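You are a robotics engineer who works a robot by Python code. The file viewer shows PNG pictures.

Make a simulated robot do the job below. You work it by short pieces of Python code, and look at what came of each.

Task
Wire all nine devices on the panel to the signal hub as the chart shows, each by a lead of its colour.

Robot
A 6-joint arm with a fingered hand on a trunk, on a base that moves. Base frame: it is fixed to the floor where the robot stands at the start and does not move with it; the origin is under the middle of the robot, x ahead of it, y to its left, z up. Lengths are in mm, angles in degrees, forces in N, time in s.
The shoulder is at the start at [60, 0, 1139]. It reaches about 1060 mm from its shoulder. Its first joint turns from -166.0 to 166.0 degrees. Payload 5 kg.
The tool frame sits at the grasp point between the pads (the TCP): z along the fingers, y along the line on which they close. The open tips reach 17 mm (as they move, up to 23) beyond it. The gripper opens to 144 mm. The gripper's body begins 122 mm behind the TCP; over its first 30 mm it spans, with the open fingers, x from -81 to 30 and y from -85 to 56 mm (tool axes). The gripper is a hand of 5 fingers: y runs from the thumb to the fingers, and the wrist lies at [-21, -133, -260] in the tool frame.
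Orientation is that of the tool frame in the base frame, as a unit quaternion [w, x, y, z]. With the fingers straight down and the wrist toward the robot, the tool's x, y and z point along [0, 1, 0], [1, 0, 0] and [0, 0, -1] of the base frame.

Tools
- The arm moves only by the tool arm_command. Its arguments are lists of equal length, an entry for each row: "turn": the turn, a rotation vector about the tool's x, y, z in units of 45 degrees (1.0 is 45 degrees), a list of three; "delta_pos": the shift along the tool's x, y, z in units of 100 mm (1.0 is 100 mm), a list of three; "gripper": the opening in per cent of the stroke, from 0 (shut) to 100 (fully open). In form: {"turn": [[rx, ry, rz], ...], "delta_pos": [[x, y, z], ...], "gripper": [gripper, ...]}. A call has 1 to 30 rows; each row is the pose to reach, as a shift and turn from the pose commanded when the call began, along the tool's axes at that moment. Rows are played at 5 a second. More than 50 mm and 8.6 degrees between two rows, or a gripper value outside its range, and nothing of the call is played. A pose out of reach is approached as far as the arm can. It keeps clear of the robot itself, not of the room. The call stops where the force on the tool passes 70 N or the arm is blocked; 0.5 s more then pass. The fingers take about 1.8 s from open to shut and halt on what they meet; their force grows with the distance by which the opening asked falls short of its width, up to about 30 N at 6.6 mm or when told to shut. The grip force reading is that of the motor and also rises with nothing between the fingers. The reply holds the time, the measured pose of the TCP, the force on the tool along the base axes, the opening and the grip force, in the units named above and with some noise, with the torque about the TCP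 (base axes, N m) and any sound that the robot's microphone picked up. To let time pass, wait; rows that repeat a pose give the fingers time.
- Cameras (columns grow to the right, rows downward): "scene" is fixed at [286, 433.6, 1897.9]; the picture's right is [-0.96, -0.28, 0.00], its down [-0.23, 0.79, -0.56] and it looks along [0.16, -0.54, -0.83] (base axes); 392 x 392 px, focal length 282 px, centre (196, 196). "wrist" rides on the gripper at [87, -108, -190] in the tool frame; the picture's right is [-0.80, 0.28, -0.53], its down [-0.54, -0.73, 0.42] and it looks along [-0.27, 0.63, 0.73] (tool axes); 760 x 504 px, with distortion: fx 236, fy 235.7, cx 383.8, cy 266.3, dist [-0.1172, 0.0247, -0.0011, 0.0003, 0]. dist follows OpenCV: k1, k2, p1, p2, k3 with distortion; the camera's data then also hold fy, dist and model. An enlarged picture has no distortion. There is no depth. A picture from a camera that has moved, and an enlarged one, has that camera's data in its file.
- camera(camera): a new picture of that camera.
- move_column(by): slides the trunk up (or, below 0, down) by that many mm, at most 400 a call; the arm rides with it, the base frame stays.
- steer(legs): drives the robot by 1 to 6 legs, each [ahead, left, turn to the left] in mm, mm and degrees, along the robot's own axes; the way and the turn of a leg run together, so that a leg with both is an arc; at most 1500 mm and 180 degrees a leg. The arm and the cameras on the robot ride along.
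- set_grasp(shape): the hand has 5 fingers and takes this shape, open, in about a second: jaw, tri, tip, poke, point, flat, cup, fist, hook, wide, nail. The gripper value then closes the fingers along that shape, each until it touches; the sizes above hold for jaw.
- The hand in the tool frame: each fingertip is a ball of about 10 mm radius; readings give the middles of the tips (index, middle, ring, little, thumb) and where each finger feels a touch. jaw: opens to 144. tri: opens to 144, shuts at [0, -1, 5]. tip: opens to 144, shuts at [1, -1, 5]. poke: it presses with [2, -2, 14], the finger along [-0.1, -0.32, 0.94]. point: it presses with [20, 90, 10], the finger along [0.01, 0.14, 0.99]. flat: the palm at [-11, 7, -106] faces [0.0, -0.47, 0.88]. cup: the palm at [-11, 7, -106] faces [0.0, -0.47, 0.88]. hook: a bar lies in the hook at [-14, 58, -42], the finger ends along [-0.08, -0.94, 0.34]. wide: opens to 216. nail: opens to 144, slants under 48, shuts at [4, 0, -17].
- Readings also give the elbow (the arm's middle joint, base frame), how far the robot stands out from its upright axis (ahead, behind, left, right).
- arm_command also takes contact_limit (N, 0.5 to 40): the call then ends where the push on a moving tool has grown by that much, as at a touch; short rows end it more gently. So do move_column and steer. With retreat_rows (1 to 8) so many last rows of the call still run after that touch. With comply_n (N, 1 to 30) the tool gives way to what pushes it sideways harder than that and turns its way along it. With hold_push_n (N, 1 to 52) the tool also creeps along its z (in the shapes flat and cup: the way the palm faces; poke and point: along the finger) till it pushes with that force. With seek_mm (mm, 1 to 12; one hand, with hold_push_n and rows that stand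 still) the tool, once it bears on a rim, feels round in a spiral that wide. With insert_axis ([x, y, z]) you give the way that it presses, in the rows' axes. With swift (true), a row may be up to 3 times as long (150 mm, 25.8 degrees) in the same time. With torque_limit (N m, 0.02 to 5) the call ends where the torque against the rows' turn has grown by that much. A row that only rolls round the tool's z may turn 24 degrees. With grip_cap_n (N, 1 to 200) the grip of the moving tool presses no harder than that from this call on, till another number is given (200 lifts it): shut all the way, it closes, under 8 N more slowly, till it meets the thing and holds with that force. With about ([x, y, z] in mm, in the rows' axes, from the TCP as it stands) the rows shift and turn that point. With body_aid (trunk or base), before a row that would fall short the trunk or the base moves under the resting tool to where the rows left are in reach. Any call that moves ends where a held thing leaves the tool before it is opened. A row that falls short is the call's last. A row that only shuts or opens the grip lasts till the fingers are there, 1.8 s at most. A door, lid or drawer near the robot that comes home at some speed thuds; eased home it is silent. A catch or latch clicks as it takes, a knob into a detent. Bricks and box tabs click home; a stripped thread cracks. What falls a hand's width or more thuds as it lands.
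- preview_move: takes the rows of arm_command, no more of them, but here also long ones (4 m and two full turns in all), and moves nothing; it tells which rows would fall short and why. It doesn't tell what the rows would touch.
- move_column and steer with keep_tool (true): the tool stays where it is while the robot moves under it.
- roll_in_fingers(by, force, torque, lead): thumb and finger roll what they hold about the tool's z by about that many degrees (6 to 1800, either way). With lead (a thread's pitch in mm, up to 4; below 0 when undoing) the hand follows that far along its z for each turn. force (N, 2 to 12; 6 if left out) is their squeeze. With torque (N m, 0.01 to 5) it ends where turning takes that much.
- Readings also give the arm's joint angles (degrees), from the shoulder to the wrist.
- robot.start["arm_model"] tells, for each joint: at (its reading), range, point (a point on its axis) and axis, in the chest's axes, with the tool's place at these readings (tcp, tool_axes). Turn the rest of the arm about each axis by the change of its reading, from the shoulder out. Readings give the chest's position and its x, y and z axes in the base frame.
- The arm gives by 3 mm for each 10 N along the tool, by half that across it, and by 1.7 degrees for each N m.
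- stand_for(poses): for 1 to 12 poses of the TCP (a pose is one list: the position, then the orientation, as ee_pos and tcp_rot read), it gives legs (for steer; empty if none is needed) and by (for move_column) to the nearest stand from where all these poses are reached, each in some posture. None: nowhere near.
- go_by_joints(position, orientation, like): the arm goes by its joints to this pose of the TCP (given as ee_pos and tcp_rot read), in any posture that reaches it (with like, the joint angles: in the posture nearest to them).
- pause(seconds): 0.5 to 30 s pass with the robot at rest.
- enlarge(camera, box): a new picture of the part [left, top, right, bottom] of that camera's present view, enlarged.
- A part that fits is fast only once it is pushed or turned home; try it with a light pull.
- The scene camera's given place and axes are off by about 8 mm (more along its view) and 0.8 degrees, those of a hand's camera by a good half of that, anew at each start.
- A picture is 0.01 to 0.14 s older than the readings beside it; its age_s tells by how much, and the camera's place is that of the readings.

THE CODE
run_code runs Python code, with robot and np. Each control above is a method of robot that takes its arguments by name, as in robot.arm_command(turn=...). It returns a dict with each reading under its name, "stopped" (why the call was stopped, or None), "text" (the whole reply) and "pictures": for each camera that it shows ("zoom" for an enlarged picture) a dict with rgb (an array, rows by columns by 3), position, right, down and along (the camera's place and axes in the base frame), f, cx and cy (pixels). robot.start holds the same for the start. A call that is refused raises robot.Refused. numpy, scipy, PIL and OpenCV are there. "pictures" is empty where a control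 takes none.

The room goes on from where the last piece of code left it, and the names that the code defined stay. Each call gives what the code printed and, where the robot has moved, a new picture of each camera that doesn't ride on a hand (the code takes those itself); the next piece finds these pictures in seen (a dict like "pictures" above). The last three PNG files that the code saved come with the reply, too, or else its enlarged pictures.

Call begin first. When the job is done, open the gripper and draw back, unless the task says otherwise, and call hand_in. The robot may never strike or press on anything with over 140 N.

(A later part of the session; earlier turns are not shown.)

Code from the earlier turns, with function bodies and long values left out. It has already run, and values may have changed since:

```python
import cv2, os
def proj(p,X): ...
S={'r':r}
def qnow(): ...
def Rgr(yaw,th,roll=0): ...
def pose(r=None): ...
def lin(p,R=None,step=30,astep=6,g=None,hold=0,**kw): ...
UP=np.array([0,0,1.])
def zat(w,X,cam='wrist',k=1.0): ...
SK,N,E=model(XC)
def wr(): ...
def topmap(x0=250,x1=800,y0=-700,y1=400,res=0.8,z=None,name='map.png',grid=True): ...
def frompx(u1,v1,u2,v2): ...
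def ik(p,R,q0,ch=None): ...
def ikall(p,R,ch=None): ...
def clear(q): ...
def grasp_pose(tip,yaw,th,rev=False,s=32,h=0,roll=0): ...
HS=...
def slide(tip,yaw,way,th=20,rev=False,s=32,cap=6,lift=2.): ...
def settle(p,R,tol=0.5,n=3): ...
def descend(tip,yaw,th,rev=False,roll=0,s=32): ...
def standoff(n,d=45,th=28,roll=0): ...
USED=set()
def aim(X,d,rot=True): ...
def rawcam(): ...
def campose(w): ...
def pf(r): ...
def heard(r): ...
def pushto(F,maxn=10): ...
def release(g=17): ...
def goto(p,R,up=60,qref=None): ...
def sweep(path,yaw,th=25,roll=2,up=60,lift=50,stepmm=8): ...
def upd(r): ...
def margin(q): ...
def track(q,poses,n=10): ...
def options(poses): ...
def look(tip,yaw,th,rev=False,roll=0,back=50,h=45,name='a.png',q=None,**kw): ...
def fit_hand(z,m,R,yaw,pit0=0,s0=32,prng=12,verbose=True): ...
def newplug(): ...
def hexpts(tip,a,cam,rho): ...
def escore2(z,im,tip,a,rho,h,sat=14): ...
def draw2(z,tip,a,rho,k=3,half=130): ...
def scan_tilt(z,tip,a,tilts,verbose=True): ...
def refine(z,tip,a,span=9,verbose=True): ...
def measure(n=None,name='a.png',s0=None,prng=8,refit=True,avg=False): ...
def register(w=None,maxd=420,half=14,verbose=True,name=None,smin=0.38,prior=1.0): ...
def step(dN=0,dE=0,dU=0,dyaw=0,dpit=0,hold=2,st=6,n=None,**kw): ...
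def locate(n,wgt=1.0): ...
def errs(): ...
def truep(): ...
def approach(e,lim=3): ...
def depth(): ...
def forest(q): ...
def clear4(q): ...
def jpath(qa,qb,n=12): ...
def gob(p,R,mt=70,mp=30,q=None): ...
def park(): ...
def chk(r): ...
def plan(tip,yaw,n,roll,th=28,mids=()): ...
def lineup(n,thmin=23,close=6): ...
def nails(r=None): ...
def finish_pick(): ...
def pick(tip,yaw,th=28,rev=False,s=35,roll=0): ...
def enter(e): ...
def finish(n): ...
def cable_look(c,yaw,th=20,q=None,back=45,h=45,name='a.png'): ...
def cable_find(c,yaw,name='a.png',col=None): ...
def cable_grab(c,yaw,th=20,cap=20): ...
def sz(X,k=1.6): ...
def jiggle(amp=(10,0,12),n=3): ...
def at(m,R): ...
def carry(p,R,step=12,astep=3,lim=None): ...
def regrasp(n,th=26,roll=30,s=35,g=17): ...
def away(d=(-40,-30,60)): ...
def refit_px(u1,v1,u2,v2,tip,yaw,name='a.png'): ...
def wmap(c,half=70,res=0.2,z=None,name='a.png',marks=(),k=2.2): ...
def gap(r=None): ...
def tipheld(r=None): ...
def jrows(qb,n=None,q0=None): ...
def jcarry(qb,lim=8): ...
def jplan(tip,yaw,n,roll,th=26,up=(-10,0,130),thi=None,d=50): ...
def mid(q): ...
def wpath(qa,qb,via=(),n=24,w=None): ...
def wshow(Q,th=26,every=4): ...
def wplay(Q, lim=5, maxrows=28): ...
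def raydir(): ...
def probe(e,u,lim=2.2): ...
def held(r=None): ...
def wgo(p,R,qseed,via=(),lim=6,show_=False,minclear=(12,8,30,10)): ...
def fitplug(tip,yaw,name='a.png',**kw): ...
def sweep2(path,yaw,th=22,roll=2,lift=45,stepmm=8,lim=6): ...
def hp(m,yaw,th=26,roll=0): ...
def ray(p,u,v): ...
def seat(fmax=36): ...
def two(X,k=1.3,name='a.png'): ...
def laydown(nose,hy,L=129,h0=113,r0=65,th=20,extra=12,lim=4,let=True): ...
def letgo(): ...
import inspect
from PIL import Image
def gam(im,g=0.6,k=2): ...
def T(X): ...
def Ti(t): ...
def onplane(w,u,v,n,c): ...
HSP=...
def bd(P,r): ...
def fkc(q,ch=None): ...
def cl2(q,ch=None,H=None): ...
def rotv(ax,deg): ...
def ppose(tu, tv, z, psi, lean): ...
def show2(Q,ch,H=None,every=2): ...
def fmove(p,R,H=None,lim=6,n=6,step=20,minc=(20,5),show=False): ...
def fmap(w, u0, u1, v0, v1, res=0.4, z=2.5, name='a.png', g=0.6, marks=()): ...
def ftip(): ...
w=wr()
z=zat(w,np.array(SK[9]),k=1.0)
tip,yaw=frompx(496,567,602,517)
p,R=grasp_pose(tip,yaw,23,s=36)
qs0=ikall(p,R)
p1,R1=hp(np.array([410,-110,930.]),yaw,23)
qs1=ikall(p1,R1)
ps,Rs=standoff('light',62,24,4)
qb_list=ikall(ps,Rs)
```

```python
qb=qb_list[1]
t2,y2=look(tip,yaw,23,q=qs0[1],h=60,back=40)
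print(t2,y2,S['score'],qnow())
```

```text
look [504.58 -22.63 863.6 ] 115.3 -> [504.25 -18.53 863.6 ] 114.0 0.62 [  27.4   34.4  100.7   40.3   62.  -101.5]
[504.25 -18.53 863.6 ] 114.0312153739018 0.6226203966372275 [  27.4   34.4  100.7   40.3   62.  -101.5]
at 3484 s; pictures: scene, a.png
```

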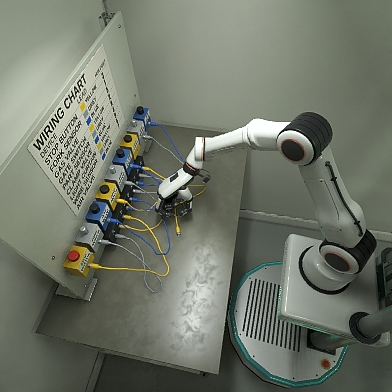

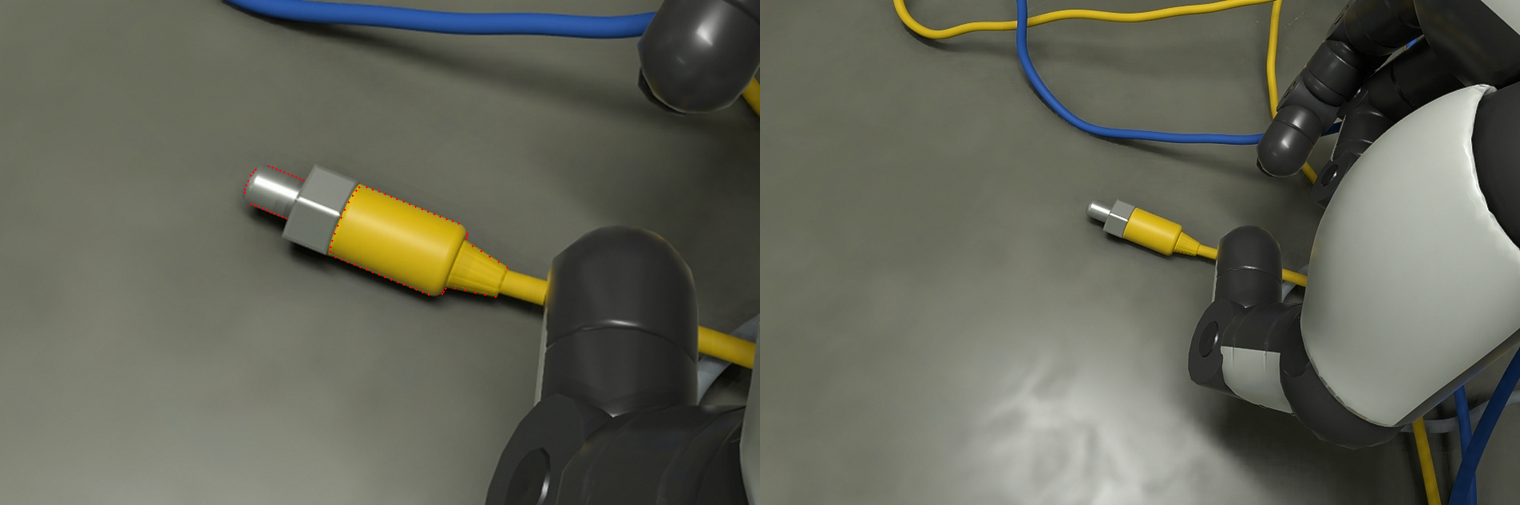

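```python
pick(t2,y2,23,s=36)
print(held())
p,R=pose(); carry(p+[0,0,25],R,lim=2.5)
two(pose()[0]); print(held())
```

```text
STOPPED: stopped in row 13: the force on the tool changed by as much as was asked; the commanded po
tips above table 12.6 xy err [-0.01 -0.07] touch [[-3.6, 15.5, -6.6], None, None, None, None] [[533.9, -47.2, 860.4], None] [-0.2, 0.1, 0.8]
down 12.4 2.64 [[-3.6, 15.0, -6.7], None, None, None, [-2.7, -14.8, -6.8]]
{'ee_pos': [517.6, -48.2, 855.2], 'contact_force': [0.8, -0.9, 3.1], 'mean force': [0.51, 0.04, 2.71], 'gripper_width': 8.3, 'gripper_force': 5.3, 'touch': [[4.1, 6.1, -13.8], None, None, None, [1.9, -7.9, -13.8]]} tips [5.0, 13.7, -16.3] [3.9, -16.7, -18.5] []
{'ee_pos': [515.8, -48.6, 863.0], 'contact_force': [-0.3, -0.1, 0.5], 'mean force': [0.03, -0.02, -0.14], 'gripper_width': 4.9, 'gripper_force': 13.3, 'touch': [[2.6, 5.9, -13.2], None, None, None, [2.9, -7.8, -15.4]]} tips [5.8, 11.2, -15.4] [2.6, -16.1, -18.3] []
True
True
at 3499 s; pictures: scene, a.png
```

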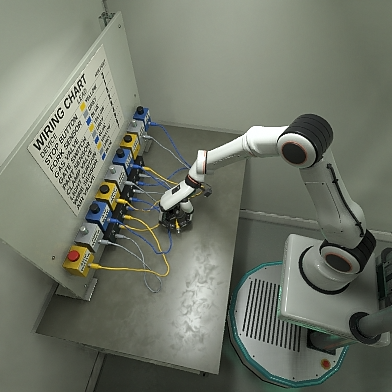

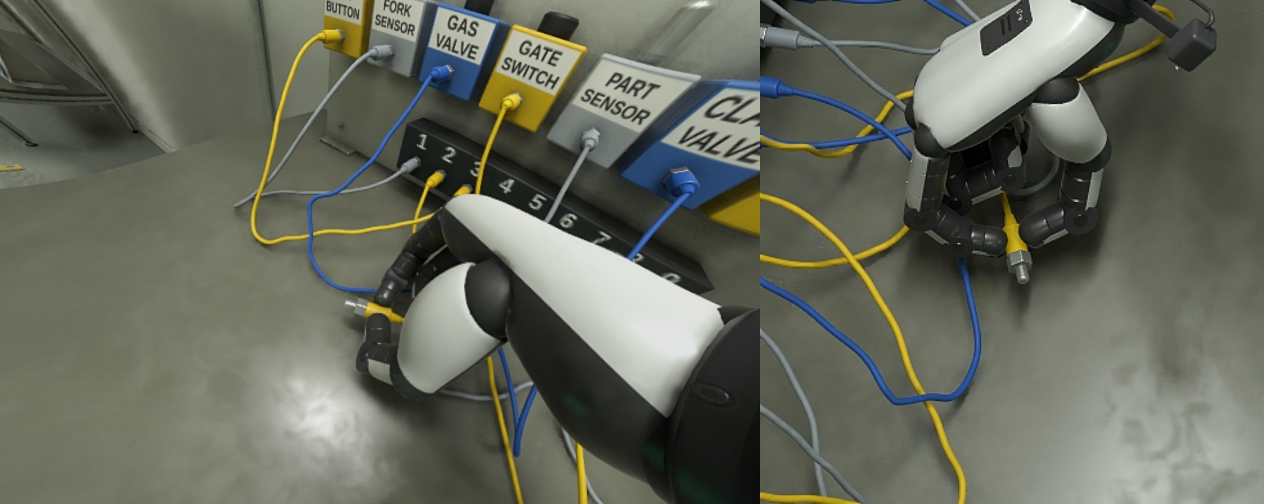

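```python
p1,R1=hp(np.array([400,-90,930.]),y2,23)
carry(p1,R1,step=10,lim=2.5)
Q=wpath(qnow(),qb,[np.array([390,-200,1050.]),np.array([490,-285,1110.])],n=24); wshow(Q,every=6)
wplay(Q,lim=2.5); print(held())
z=robot.enlarge(camera='scene',box=[110,110,250,250])['pictures']['zoom']; gam(z['rgb'],0.9,2).save('b.png')
e=lineup('light',thmin=13); print(e)
```

```text
[  36   20  124   43   61 -113] [398 -90 930] yaw 113 pitch -2 roll 0 (59, 254, 363, 91) 23
[ 38   7 120  19  56 -61] [ 392 -171 1018] yaw 86 pitch -7 roll 16 (143, 267, 349, 115) 27
[ 34   5 110  -5  51  -9] [ 443 -245 1082] yaw 55 pitch -15 roll 16 (207, 243, 303, 139) 37
[ 26  13 100 -29  46  44] [ 540 -283 1092] yaw 25 pitch -14 roll 9 (219, 180, 288, 101) 47
[ 17  27  92 -53  41  96] [ 653 -277 1050] yaw 4 pitch -2 roll 3 (179, 86, 301, 25) 55
min [ 59  86 279  25] 22.900000000000006
q [ 17.1  26.3  92.8 -53.   40.8  96.6]
True
tilt scan -5:0.43 -3:0.44 -0:0.47 3:0.48 5:0.51 8:0.50 11:0.45
tip tool [33.52 -3.38  0.7 ] lean 18.4 skew -4.2 s 33.3 grip 4.9 13.5
register ['light'] shift [-0.1  -0.03 -0.48] sd [0.6  0.55 0.87] res 0.01
tip-socket (in,right,up,yaw,pitch) [-63.58  -4.58   3.32  -3.95   5.92]
register: none
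tip-socket (in,right,up,yaw,pitch) [-28.03  -0.01   0.08  -0.84   1.16]
tilt scan -7:0.41 -5:0.44 -2:0.45 1:0.52 4:0.50 6:0.46 9:0.44
tip tool [33.3  -3.67  0.68] lean 18.5 skew -4.7 s 33.4 grip 4.9 13.6
tip-socket (in,right,up,yaw,pitch) [-6.22 -0.32  0.02 -1.42  1.2 ]
lean 19.6 (178, 24, 302)
[-6.22 -0.32  0.02 -1.42  1.2 ]
at 3530 s; pictures: scene, b.png, a.png
```

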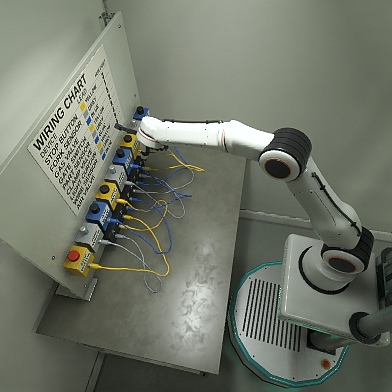

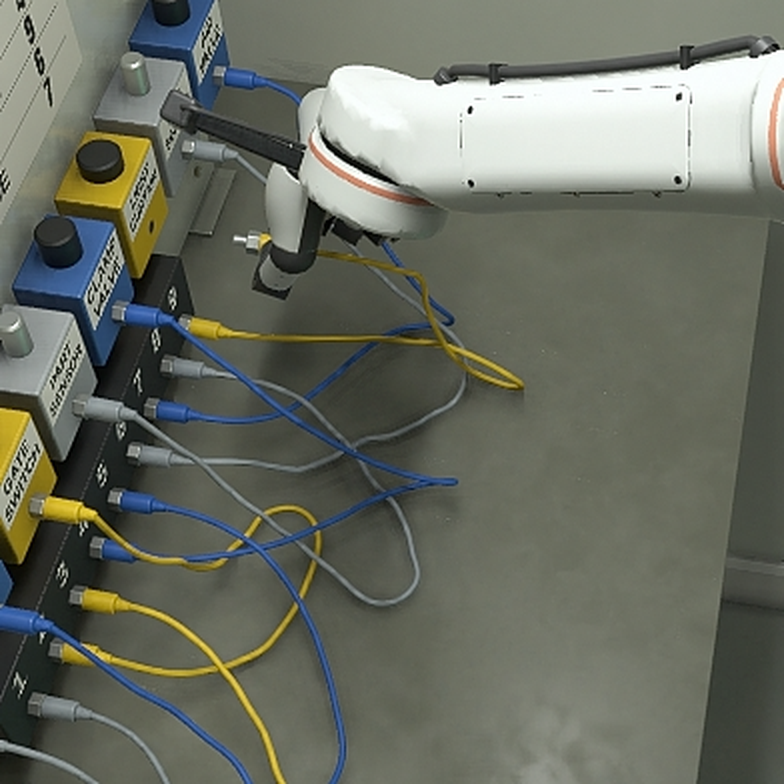

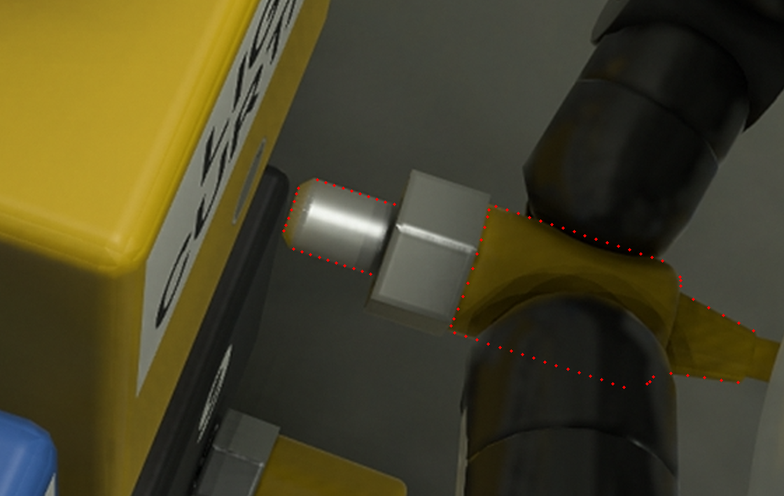

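```python
d=probe(e,0.6); print(d)
```

```text
STOPPED: stopped in row 14: the force on the tool changed by as much as was asked; the commanded po
depth 3.7 force [ 2.03  0.33 -1.39] 3.9 28.1
3.700982322434088
at 3535 s; pictures: scene, b.png
```

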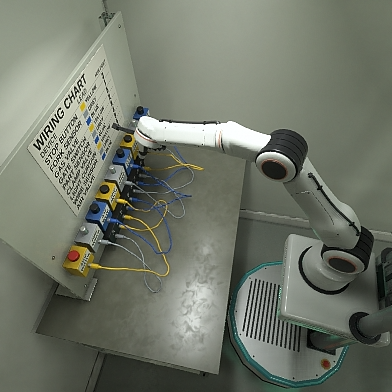

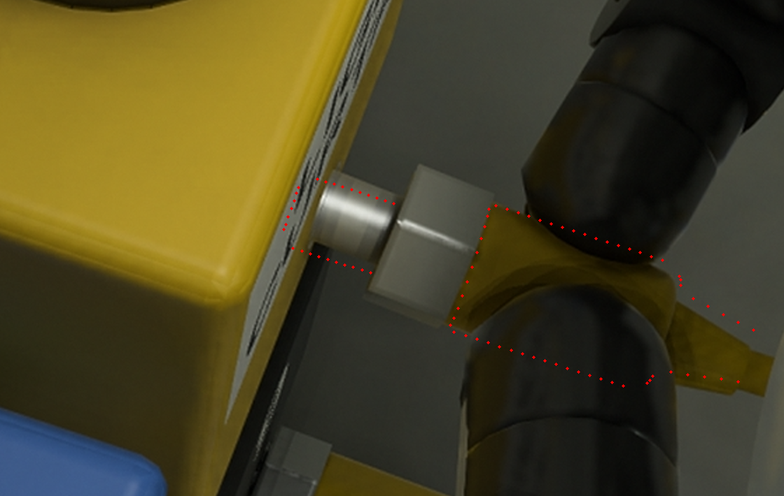

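```python
finish('light'); print(USED)
```

```text
4.3:4(-3,-0) 5.7:6(-2,-1) 6.6:10(-2,0) 8.2:11(-1,0) 9.9:10(-1,0) 11.7:10(-2,0)['heard: snap'] 11.7:12(-1,1) 13.4:17(-2,1) 13.6:16(-0,2) 13.7:16(0,2) 13.9:19(-0,2) 14.2:21(0,1)
pull [-1.76  2.83 -0.04] depth 12.2 re-pushed 14.9 rest 13.3
done light {1, 2, 3, 4, 5, 6, 7, 8, 9, 'wire', 'part', 'fork', 'clamp', 'light', 'air', 'gas', 'stop', 'gate'}
{1, 2, 3, 4, 5, 6, 7, 8, 9, 'wire', 'part', 'fork', 'clamp', 'light', 'air', 'gas', 'stop', 'gate'}
at 3570 s; pictures: scene, b.png
```

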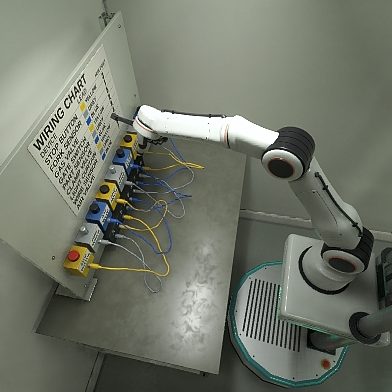

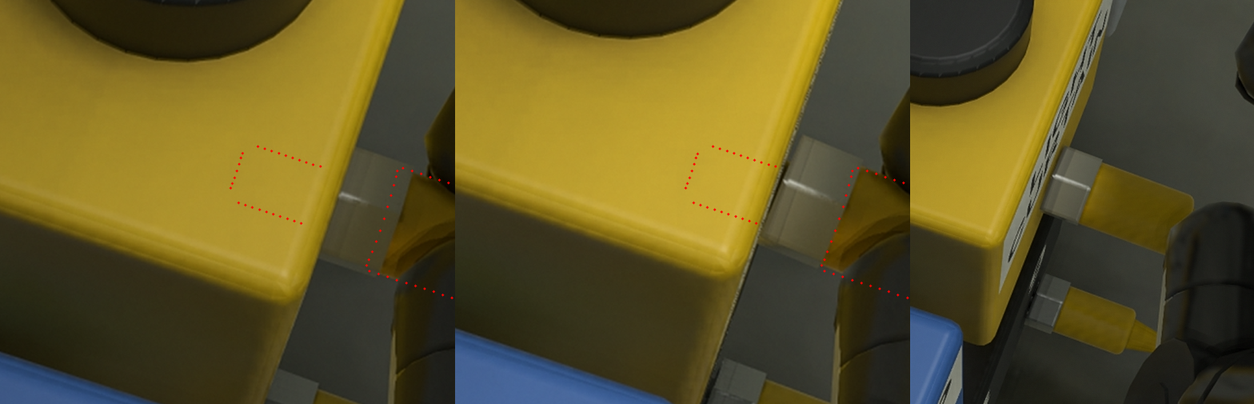

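```python
p,R=pose(); carry(p+[-35,0,35],R,step=8,lim=2.5)
DEV=['stop','fork','gas','gate','part','clamp','light','wire','air']
CAM=np.array([87,-108,-190.])
yawN=np.degrees(np.arctan2(N[1],N[0]))
def inspose(key,dface=14,zc=1290,th=10):
    R=Rgr(yawN,th,0); s=np.array(SK[key],float); c=s-N*dface; c[2]=zc
    return c-R@CAM,R
def tile(w,key,half=26,res=0.13):
    s=np.array(SK[key],float); z=zat(w,s-N*12,k=0.5)
    a=np.arange(-half,half,res); b=np.arange(-8,34,res)
    A,B=np.meshgrid(a,b); X=s+A[...,None]*E-B[...,None]*N
    uv=proj(z,X)
    im=cv2.remap(np.ascontiguousarray(z['rgb']),uv[...,0].astype(np.float32),uv[...,1].astype(np.float32),cv2.INTER_CUBIC)
    im=np.clip((im/255.)**0.65*255,0,255).astype(np.uint8)
    cv2.putText(im,str(key),(4,im.shape[0]-8),cv2.FONT_HERSHEY_SIMPLEX,0.8,(255,80,80),2)
    return im
q=qnow()
for k in ['air','wire','light',8,'clamp',6,'part',4,'gate',2,'gas','fork','stop']:
    p,R=inspose(k); q,err=ik(p,R,q); print(k,np.round(p),np.round(q),round(err,1),clear4(q),cl2(q)[0])
```

```text
air [ 704. -544. 1088.] [ 33.  60.  29. -45.  71.  43.] 29.8 (225, 75, 59, 54) (171, 'wall', 23)
wire [ 698. -462. 1088.] [ 28.  57.  33. -50.  76.  47.] 0.0 (234, 46, 116, 47) (229, 'wall', 23)
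light [ 691. -380. 1088.] [ 22.  44.  54. -53.  70.  60.] 0.0 (234, 46, 198, 47) (231, 'back', 23)
8 [ 689. -342. 1088.] [ 19.  41.  60. -54.  70.  64.] 0.0 (234, 46, 236, 45) (230, 'back', 23)
clamp [ 685. -299. 1088.] [ 15.  38.  66. -56.  70.  68.] 0.0 (234, 46, 280, 47) (231, 'back', 23)
6 [ 682. -259. 1088.] [ 12.  35.  69. -58.  71.  72.] 0.0 (234, 46, 320, 44) (231, 'back', 23)
part [ 679. -217. 1088.] [  8.  33.  73. -59.  73.  75.] 0.0 (234, 46, 362, 47) (231, 'back', 23)
4 [ 675. -175. 1088.] [  5.  32.  75. -61.  75.  78.] 0.0 (234, 46, 404, 44) (231, 'back', 23)
gate [ 672. -135. 1088.] [  1.  31.  76. -62.  77.  81.] 0.0 (234, 46, 444, 47) (231, 'back', 23)
2 [ 669.  -91. 1088.] [ -3.  30.  77. -63.  80.  83.] 0.0 (234, 46, 488, 45) (231, 'back', 23)
gas [ 666.  -53. 1088.] [ -7.  30.  77. -64.  83.  85.] 0.0 (234, 46, 526, 47) (231, 'back', 23)
fork [ 660.   28. 1088.] [-14.  32.  75. -66.  89.  88.] 0.0 (234, 46, 608, 47) (231, 'back', 23)
stop [ 653.  110. 1088.] [-21.  35.  69. -68.  97.  89.] 0.0 (234, 46, 685, 47) (231, 'back', 23)
at 3572 s; pictures: scene
```

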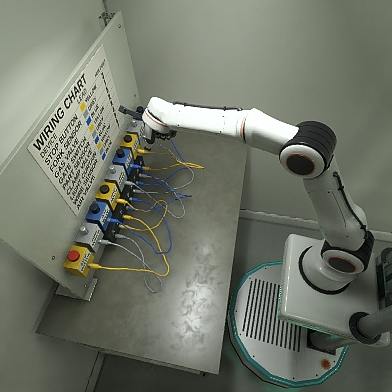

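```python
PLAN=[('wire',['air','wire']),('light',['light']),('clamp',[9,8,'clamp']),('part',[7,6,'part']),('gate',[5,4,'gate']),('gas',[3,2,'gas']),('fork',[1,'fork']),('stop',['stop'])]
def inspect_all(dface=12):
    TL={}
    for k,keys in PLAN:
        p,R=inspose(k,dface); carry(p,R,step=15,lim=None); robot.pause(seconds=0.5)
        w=wr()
        for kk in keys: TL[kk]=tile(w,kk)
    return TL
p,R=pose(); carry(p+[0,0,15],R,step=8)
TL=inspect_all()
def sheet(keys,name):
    rows=[np.hstack([TL[k] for k in keys[i:i+3]]) for i in (0,3,6)]
    Image.fromarray(np.vstack(rows)).save(name)
sheet(DEV,'a.png'); sheet(list(range(1,10)),'b.png')
```

```text
at 3593 s; pictures: scene, a.png, b.png
```

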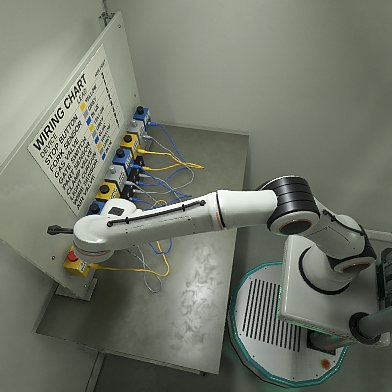

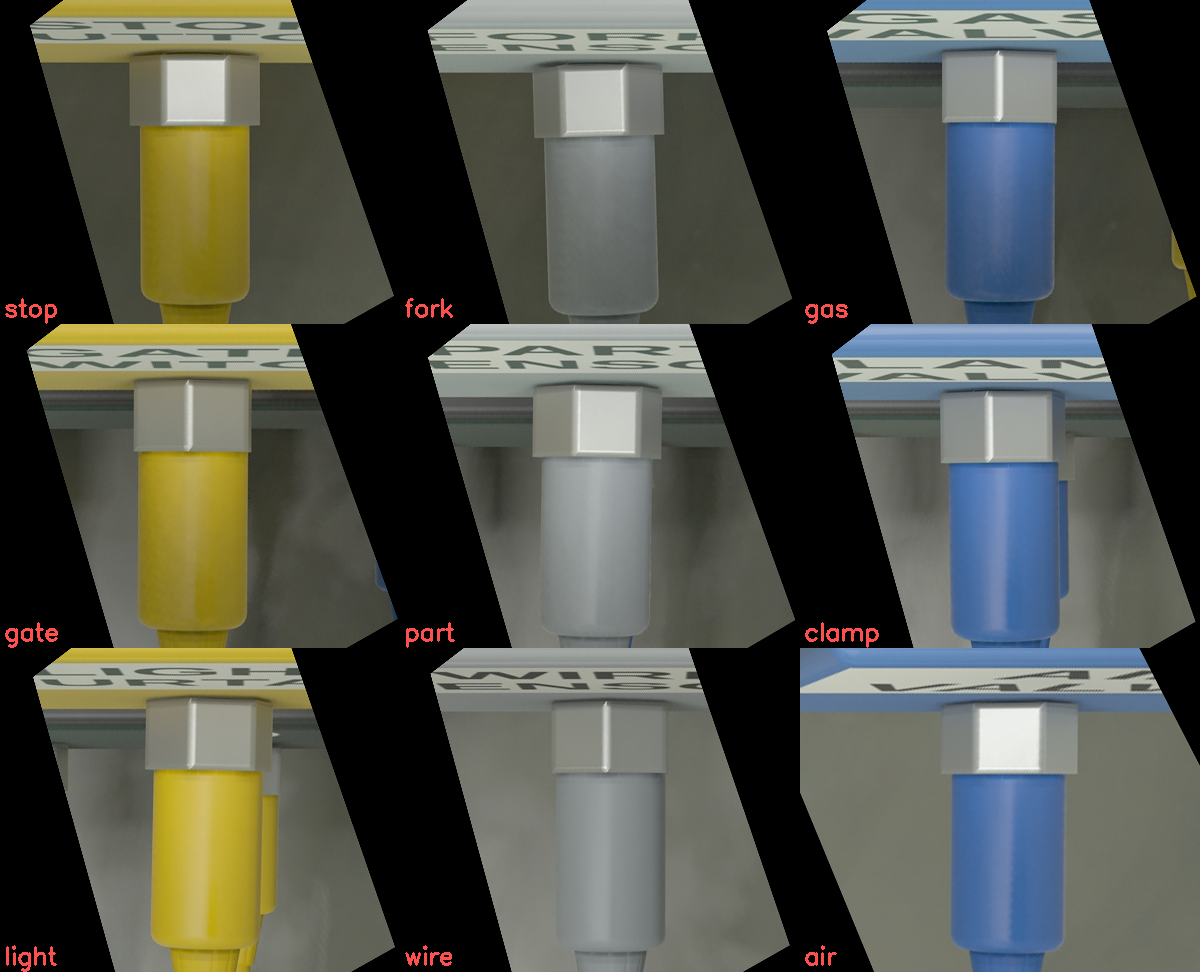

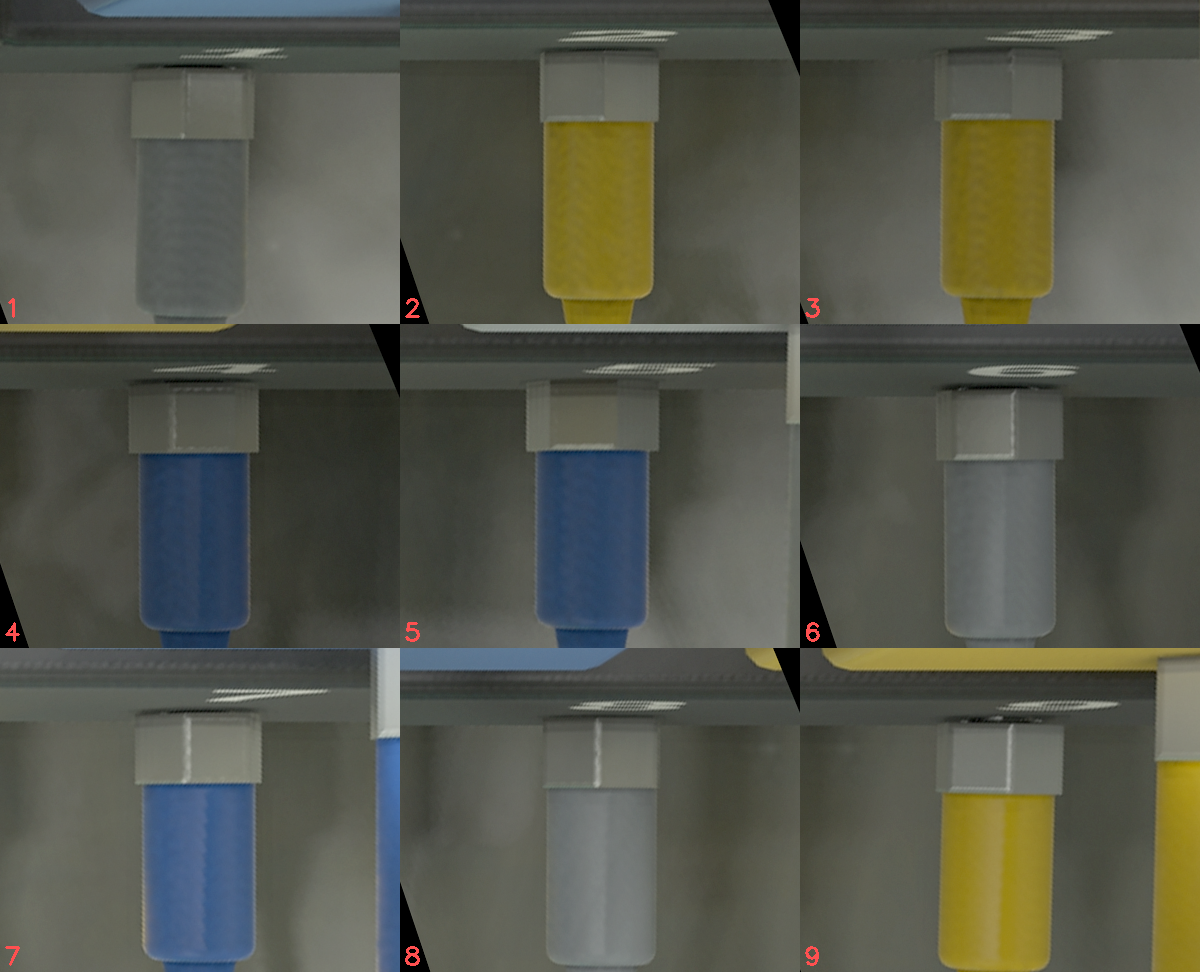

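```python
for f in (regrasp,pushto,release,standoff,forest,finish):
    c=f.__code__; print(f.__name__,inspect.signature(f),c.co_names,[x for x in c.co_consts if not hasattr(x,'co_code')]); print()
for n in (9,6):
    for th in (26,34,42,50):
        out=[]
        for roll in (-30,-20,0,10,20,28):
            m=np.array(SK[n],float)-N*27
            p,R=hp(m,yawN,th,roll)
            qs=ikall(p,R)
            if qs:
                qq=max(qs,key=margin); out.append((roll,clear4(qq)[:2],clear4(qq)[3],int(margin(qq))))
        print(n,th,out)
```

```text
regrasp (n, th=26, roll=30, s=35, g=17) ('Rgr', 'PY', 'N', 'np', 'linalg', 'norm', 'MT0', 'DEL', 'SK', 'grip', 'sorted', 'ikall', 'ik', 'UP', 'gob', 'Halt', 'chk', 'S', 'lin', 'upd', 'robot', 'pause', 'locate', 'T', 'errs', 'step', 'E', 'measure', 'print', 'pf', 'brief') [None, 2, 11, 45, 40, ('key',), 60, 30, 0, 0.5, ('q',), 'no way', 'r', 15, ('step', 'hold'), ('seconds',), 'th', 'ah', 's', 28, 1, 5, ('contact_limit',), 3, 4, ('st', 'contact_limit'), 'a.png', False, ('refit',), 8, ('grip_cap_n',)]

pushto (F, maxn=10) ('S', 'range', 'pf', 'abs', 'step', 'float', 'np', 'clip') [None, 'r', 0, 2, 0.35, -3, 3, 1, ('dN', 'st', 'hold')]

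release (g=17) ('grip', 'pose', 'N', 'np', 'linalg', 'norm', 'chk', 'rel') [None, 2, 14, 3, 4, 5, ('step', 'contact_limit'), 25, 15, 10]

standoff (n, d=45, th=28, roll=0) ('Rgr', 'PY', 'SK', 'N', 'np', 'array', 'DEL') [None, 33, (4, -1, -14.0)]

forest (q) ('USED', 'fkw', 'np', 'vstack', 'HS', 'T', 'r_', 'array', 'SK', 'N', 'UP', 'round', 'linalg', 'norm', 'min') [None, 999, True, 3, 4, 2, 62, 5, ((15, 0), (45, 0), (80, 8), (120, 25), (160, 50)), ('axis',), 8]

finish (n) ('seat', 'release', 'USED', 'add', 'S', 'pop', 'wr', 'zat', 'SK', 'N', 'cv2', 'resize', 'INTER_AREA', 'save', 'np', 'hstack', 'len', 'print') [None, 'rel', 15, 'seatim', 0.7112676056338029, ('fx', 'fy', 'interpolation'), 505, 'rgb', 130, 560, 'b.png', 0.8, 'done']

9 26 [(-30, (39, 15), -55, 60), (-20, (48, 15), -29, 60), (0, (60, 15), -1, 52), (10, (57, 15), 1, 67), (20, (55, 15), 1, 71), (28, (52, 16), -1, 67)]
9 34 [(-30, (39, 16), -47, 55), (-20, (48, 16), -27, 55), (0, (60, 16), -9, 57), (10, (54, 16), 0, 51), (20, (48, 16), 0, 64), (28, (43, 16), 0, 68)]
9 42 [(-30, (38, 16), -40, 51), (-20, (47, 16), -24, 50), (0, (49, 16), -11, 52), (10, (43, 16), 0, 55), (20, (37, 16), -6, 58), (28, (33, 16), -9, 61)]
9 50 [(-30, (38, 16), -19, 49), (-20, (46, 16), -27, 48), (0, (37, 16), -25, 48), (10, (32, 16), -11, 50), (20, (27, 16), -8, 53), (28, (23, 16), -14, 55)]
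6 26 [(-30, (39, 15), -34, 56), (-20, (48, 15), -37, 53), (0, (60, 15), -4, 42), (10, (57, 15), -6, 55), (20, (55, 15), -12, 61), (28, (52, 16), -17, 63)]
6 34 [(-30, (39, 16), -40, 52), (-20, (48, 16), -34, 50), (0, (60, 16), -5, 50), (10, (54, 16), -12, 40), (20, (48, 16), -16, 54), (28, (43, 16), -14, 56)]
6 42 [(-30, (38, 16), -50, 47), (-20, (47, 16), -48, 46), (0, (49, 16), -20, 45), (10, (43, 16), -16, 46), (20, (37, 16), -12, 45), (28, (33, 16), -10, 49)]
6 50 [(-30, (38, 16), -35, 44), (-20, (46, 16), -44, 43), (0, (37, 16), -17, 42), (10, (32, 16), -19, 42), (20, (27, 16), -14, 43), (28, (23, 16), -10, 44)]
at 3593 s; pictures: none, as the robot has not moved
```

```python
def rigid(p,R,H,skip):
    P=p+H[:,:3]@R.T; best=(999,None,None)
    for k in USED:
        if k==skip: continue
        s=np.array(SK[k],float)
        for d,r in ((4,9),(15,7.5),(28,7.5),(42,4)):
            D=np.linalg.norm(P-(s-N*d),axis=1)-H[:,3]-r
            if D.min()<best[0]: best=(round(D.min()),k,int(D.argmin()))
    return best
HD=np.vstack([HS,[[15,10,-130,22],[12,-25,-120,28],[0,-30,-170,35],[12,50,-85,16],[8,-57,-58,16],[5,-35,-22,12]]])
for n in (9,6):
    for th in (26,34,42):
        print(n,th,[(roll,rigid(*hp(np.array(SK[n],float)-N*25,yawN,th,roll),HD,n)) for roll in (0,10,15,20,28)])
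HSP2=np.vstack([HSP,[[25,45,-39,11],[20,10,-45,14]]])
def pushpose(n,d,lean,psi=0,dz=0):
    t=T(np.array(SK[n],float)-N*d); return ppose(t[0],t[1],t[2]+dz,psi,lean)
for n in (9,6):
    for lean in (10,25,40):
        out=[]
        for psi in (-30,0,30):
            p,R=pushpose(n,52,lean,psi); qs=ikall(p,R); Hh=p+HSP2[:,:3]@R.T
            out.append((psi,rigid(p,R,HSP2,n),round((Hh[:,2]-HSP2[:,3]).min()-860),[int(margin(q)) for q in qs]))
        print(n,lean,out)
```

```text
9 26 [(0, (-10, 8, 19)), (10, (-6, 'light', 15)), (15, (-6, 'light', 15)), (20, (-3, 'light', 15)), (28, (3, 'light', 6))]
9 34 [(0, (-11, 8, 19)), (10, (-5, 8, 19)), (15, (-2, 8, 19)), (20, (1, 8, 19)), (28, (6, 8, 19))]
9 42 [(0, (-11, 8, 19)), (10, (-6, 8, 19)), (15, (-3, 8, 19)), (20, (0, 8, 19)), (28, (5, 8, 19))]
6 26 [(0, (-10, 5, 19)), (10, (-12, 7, 2)), (15, (-15, 7, 2)), (20, (-18, 7, 2)), (28, (-15, 7, 2))]
6 34 [(0, (-11, 5, 19)), (10, (-12, 7, 2)), (15, (-14, 7, 2)), (20, (-16, 7, 2)), (28, (-13, 7, 2))]
6 42 [(0, (-11, 5, 19)), (10, (-11, 7, 2)), (15, (-13, 7, 2)), (20, (-14, 7, 2)), (28, (-11, 7, 2))]
9 10 [(-30, (29, 8, 0), 60, [37]), (0, (29, 8, 0), 60, [51, 51]), (30, (28, 'wire', 8), 60, [57, 49])]
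9 25 [(-30, (29, 8, 0), 27, [29]), (0, (29, 8, 0), 27, [44, 18]), (30, (29, 8, 0), 27, [56, 31])]
9 40 [(-30, (29, 8, 0), -9, [28]), (0, (29, 8, 0), -9, [44]), (30, (29, 8, 0), -9, [47, 17])]
6 10 [(-30, (29, 5, 0), 60, [28, 28]), (0, (29, 5, 0), 60, [35, 35]), (30, (14, 'light', 8), 60, [61, 47])]
6 25 [(-30, (29, 5, 0), 27, [21]), (0, (29, 5, 0), 27, [29, 4]), (30, (29, 5, 0), 27, [58, 23])]
6 40 [(-30, (29, 5, 0), -9, [20]), (0, (29, 5, 0), -9, [28]), (30, (29, 5, 0), -9, [60, 4])]
at 3593 s; pictures: none, as the robot has not moved
```

```python
p,R=pose(); carry(p+[-110,-150,90],R,step=20)
r=robot.set_grasp(shape='point'); upd(r); print(r['fingertips'])
q=qnow()
seq=[pushpose(9,110,15,15,190),pushpose(9,100,15,15,80),pushpose(9,66,15,15,25),pushpose(9,60,15,15,6),pushpose(9,50,15,15,6)]
for p,R in seq:
    qs=ikall(p,R); print(np.round(p),[np.round(x) for x in qs],rigid(p,R,HSP2,9),clear(qs[0]))
print(qnow())
```

```text
[[20.7, 93.8, -4.0], [-14.8, -13.1, -75.6], [-34.6, -15.4, -81.6], [-53.1, -15.2, -87.8], [26.7, 48.5, -38.9]]
[ 565. -328. 1097.] [array([  45.,   27.,   86., -103.,  -67.,  104.]), array([  45.,   27.,   86.,   40.,   67., -113.])] (87, 'light', 0) (237, 150, 197)
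[ 575. -327.  987.] [array([ 45.,  35.,  90., -97., -59.,  88.]), array([  45.,   35.,   90.,   51.,   59., -123.])] (53, 'light', 1) (127, 131, 197)
[ 609. -324.  932.] [array([ 42.,  43.,  85., -95., -56.,  84.]), array([  42.,   43.,   85.,   55.,   56., -125.])] (40, 8, 0) (72, 97, 197)
[ 615. -324.  913.] [array([ 42.,  45.,  84., -94., -55.,  83.]), array([  42.,   45.,   84.,   57.,   55., -127.])] (32, 8, 0) (53, 91, 197)
[ 625. -323.  913.] [array([ 41.,  46.,  83., -95., -55.,  84.]), array([  41.,   46.,   83.,   56.,   55., -125.])] (29, 8, 0) (53, 81, 197)
[ -9.5   8.6  93.9 -65.5  89.5  81.6]
at 3598 s; pictures: scene
```

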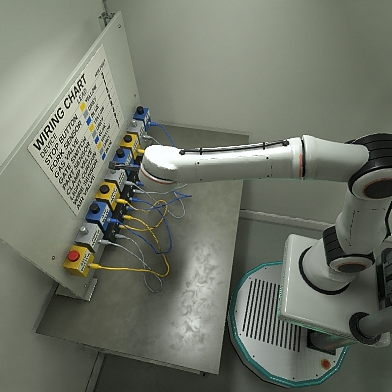

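```python
def ppo(n,d,dz,dy=0,lean=15,psi=15):
    p,R=pushpose(n,d,lean,psi,dz); return p+E*dy,R
p,R=ppo(9,120,230,28)
qb=[x for x in ikall(p,R) if x[4]>0][0]
Q=wpath(qnow(),qb,[],n=24); wshow(Q,every=6)
wplay(Q,lim=5)
p,R=ppo(9,95,70,28); carry(p,R,step=8,lim=2)
w=wr(); gam(w['rgb'],0.8,1.6).save('a.png')
z=robot.enlarge(camera='scene',box=[110,110,230,230])['pictures']['zoom']; gam(z['rgb'],0.9,2).save('b.png')
```

```text
[-10   9  94 -66  90  82] [ 547  -40 1195] yaw 4 pitch -15 roll 0 (324, 164, 548, 168) 53
[ 10  14  84 -40  85  34] [ 548 -119 1185] yaw 34 pitch -24 roll 18 (309, 160, 438, 153) 63
[ 26  20  77 -15  81 -14] [ 550 -198 1174] yaw 65 pitch -13 roll 24 (297, 161, 334, 139) 70
[ 38  25  75  10  77 -62] [ 551 -276 1164] yaw 89 pitch -9 roll 7 (291, 170, 241, 137) 72
[  48   27   79   35   73 -110] [ 552 -355 1153] yaw 102 pitch -25 roll -14 (277, 196, 169, 136) 62
min [277 154 169 136] 53.099999999999994
q [  47.9   27.6   79.2   35.6   73.1 -110.8]
at 3619 s; pictures: scene, a.png, b.png
```

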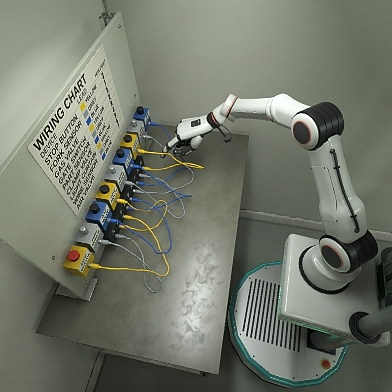

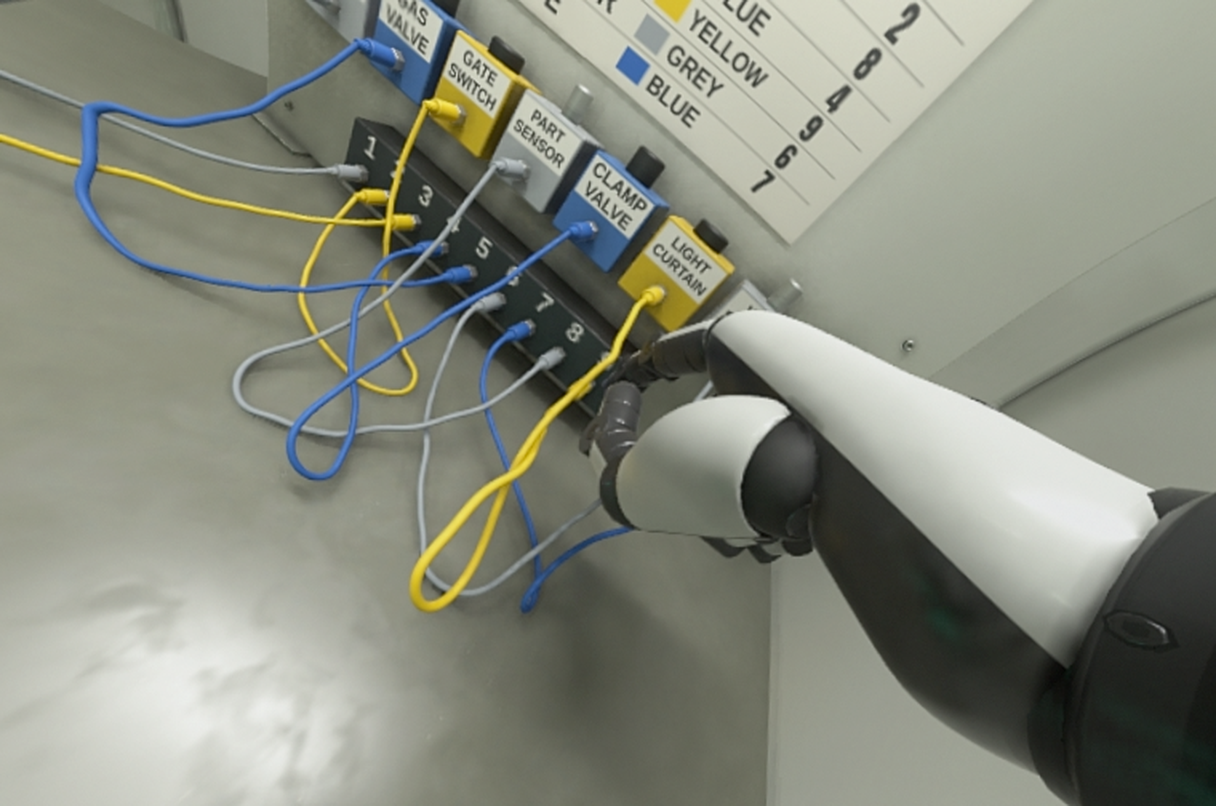

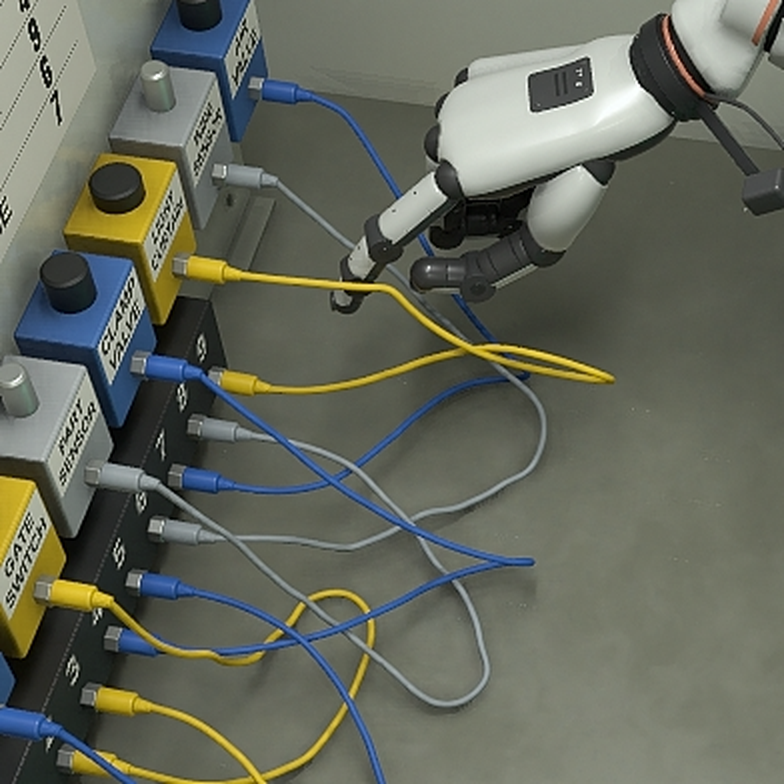

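```python
def frel(n):
    r=robot.pause(seconds=0.6); upd(r); p,R=pose(); d=p+R@np.array(r['fingertips'][0])-np.array(SK[n],float)
    return np.round([-d@N,d@E,d[2]],1), np.round([np.array(r['mean force'])@N,np.array(r['mean force'])@E,r['mean force'][2]],1), r.get('touch'), r['fingertips'][0]
for d,dz,dy in [(66,22,24),(62,20,2),(60,6,1)]:
    p,R=ppo(9,d,dz,dy); carry(p,R,step=4,lim=2.2); print(frel(9))
z=robot.enlarge(camera='scene',box=[120,140,190,210])['pictures']['zoom']; gam(z['rgb'],0.8,2).save('b.png')
w=wr(); z=zat(w,np.array(SK[9])-N*40,k=1.0); gam(z['rgb'],0.7,1.2).save('a.png')
```

```text
(array([69.8, 25.6, 22.2]), array([ 0. , -0. , -0.2]), None, [19.8, 88.5, 0.1])
(array([59.7,  2. , 20.4]), array([ 0.2, -0.2,  0.3]), None, [19.8, 88.5, 0.1])
(array([61.9,  4.5,  5.4]), array([0.4, 0. , 1. ]), None, [19.0, 89.6, -0.6])
at 3627 s; pictures: scene, b.png, a.png
```

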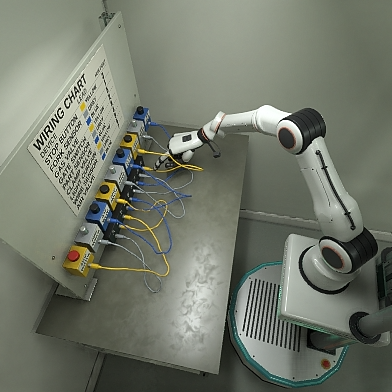

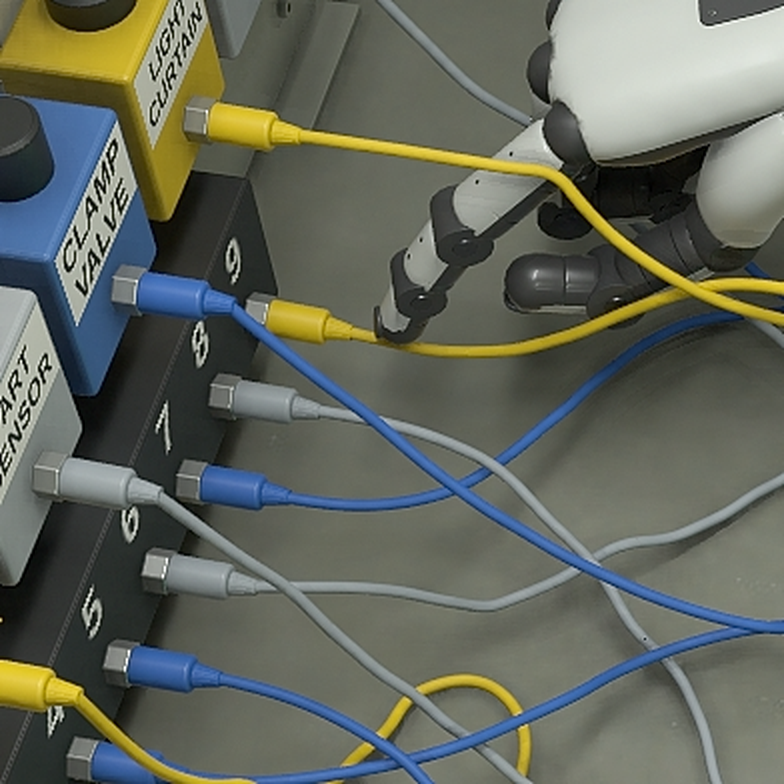

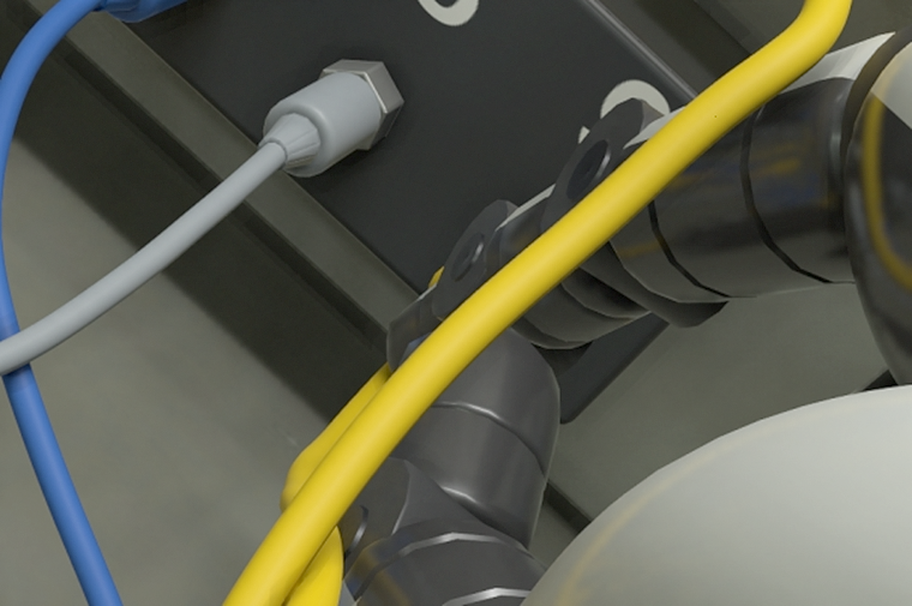

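```python
p,R=pose(); r=lin(p-E*3.5-UP*2.0,R,step=1.5,contact_limit=3); print(frel(9))
p,R=pose(); r=lin(p+N*14,R,step=1.0,contact_limit=3); print(r['stopped'],frel(9))
z=robot.enlarge(camera='scene',box=[125,145,175,195])['pictures']['zoom']; gam(z['rgb'],0.8,2).save('b.png')
w=wr(); z=zat(w,np.array(SK[9])-N*40,k=1.0); gam(z['rgb'],0.7,1.2).save('a.png')
```

```text
(array([63.2, -0.1,  3.8]), array([-0.8,  0.2,  0.3]), None, [19.3, 88.7, -0.2])
STOPPED: stopped in row 11: the force on the tool changed by as much as was asked; the commanded po
stopped in row 11: the force on the tool changed by as much as was asked; the commanded pose now lies on the row's line, as far along as the tool got (array([52.8, -1.3,  4.2]), array([-1.5,  0.4,  1.5]), None, [19.4, 90.0, -0.6])
at 3632 s; pictures: scene, b.png, a.png
```

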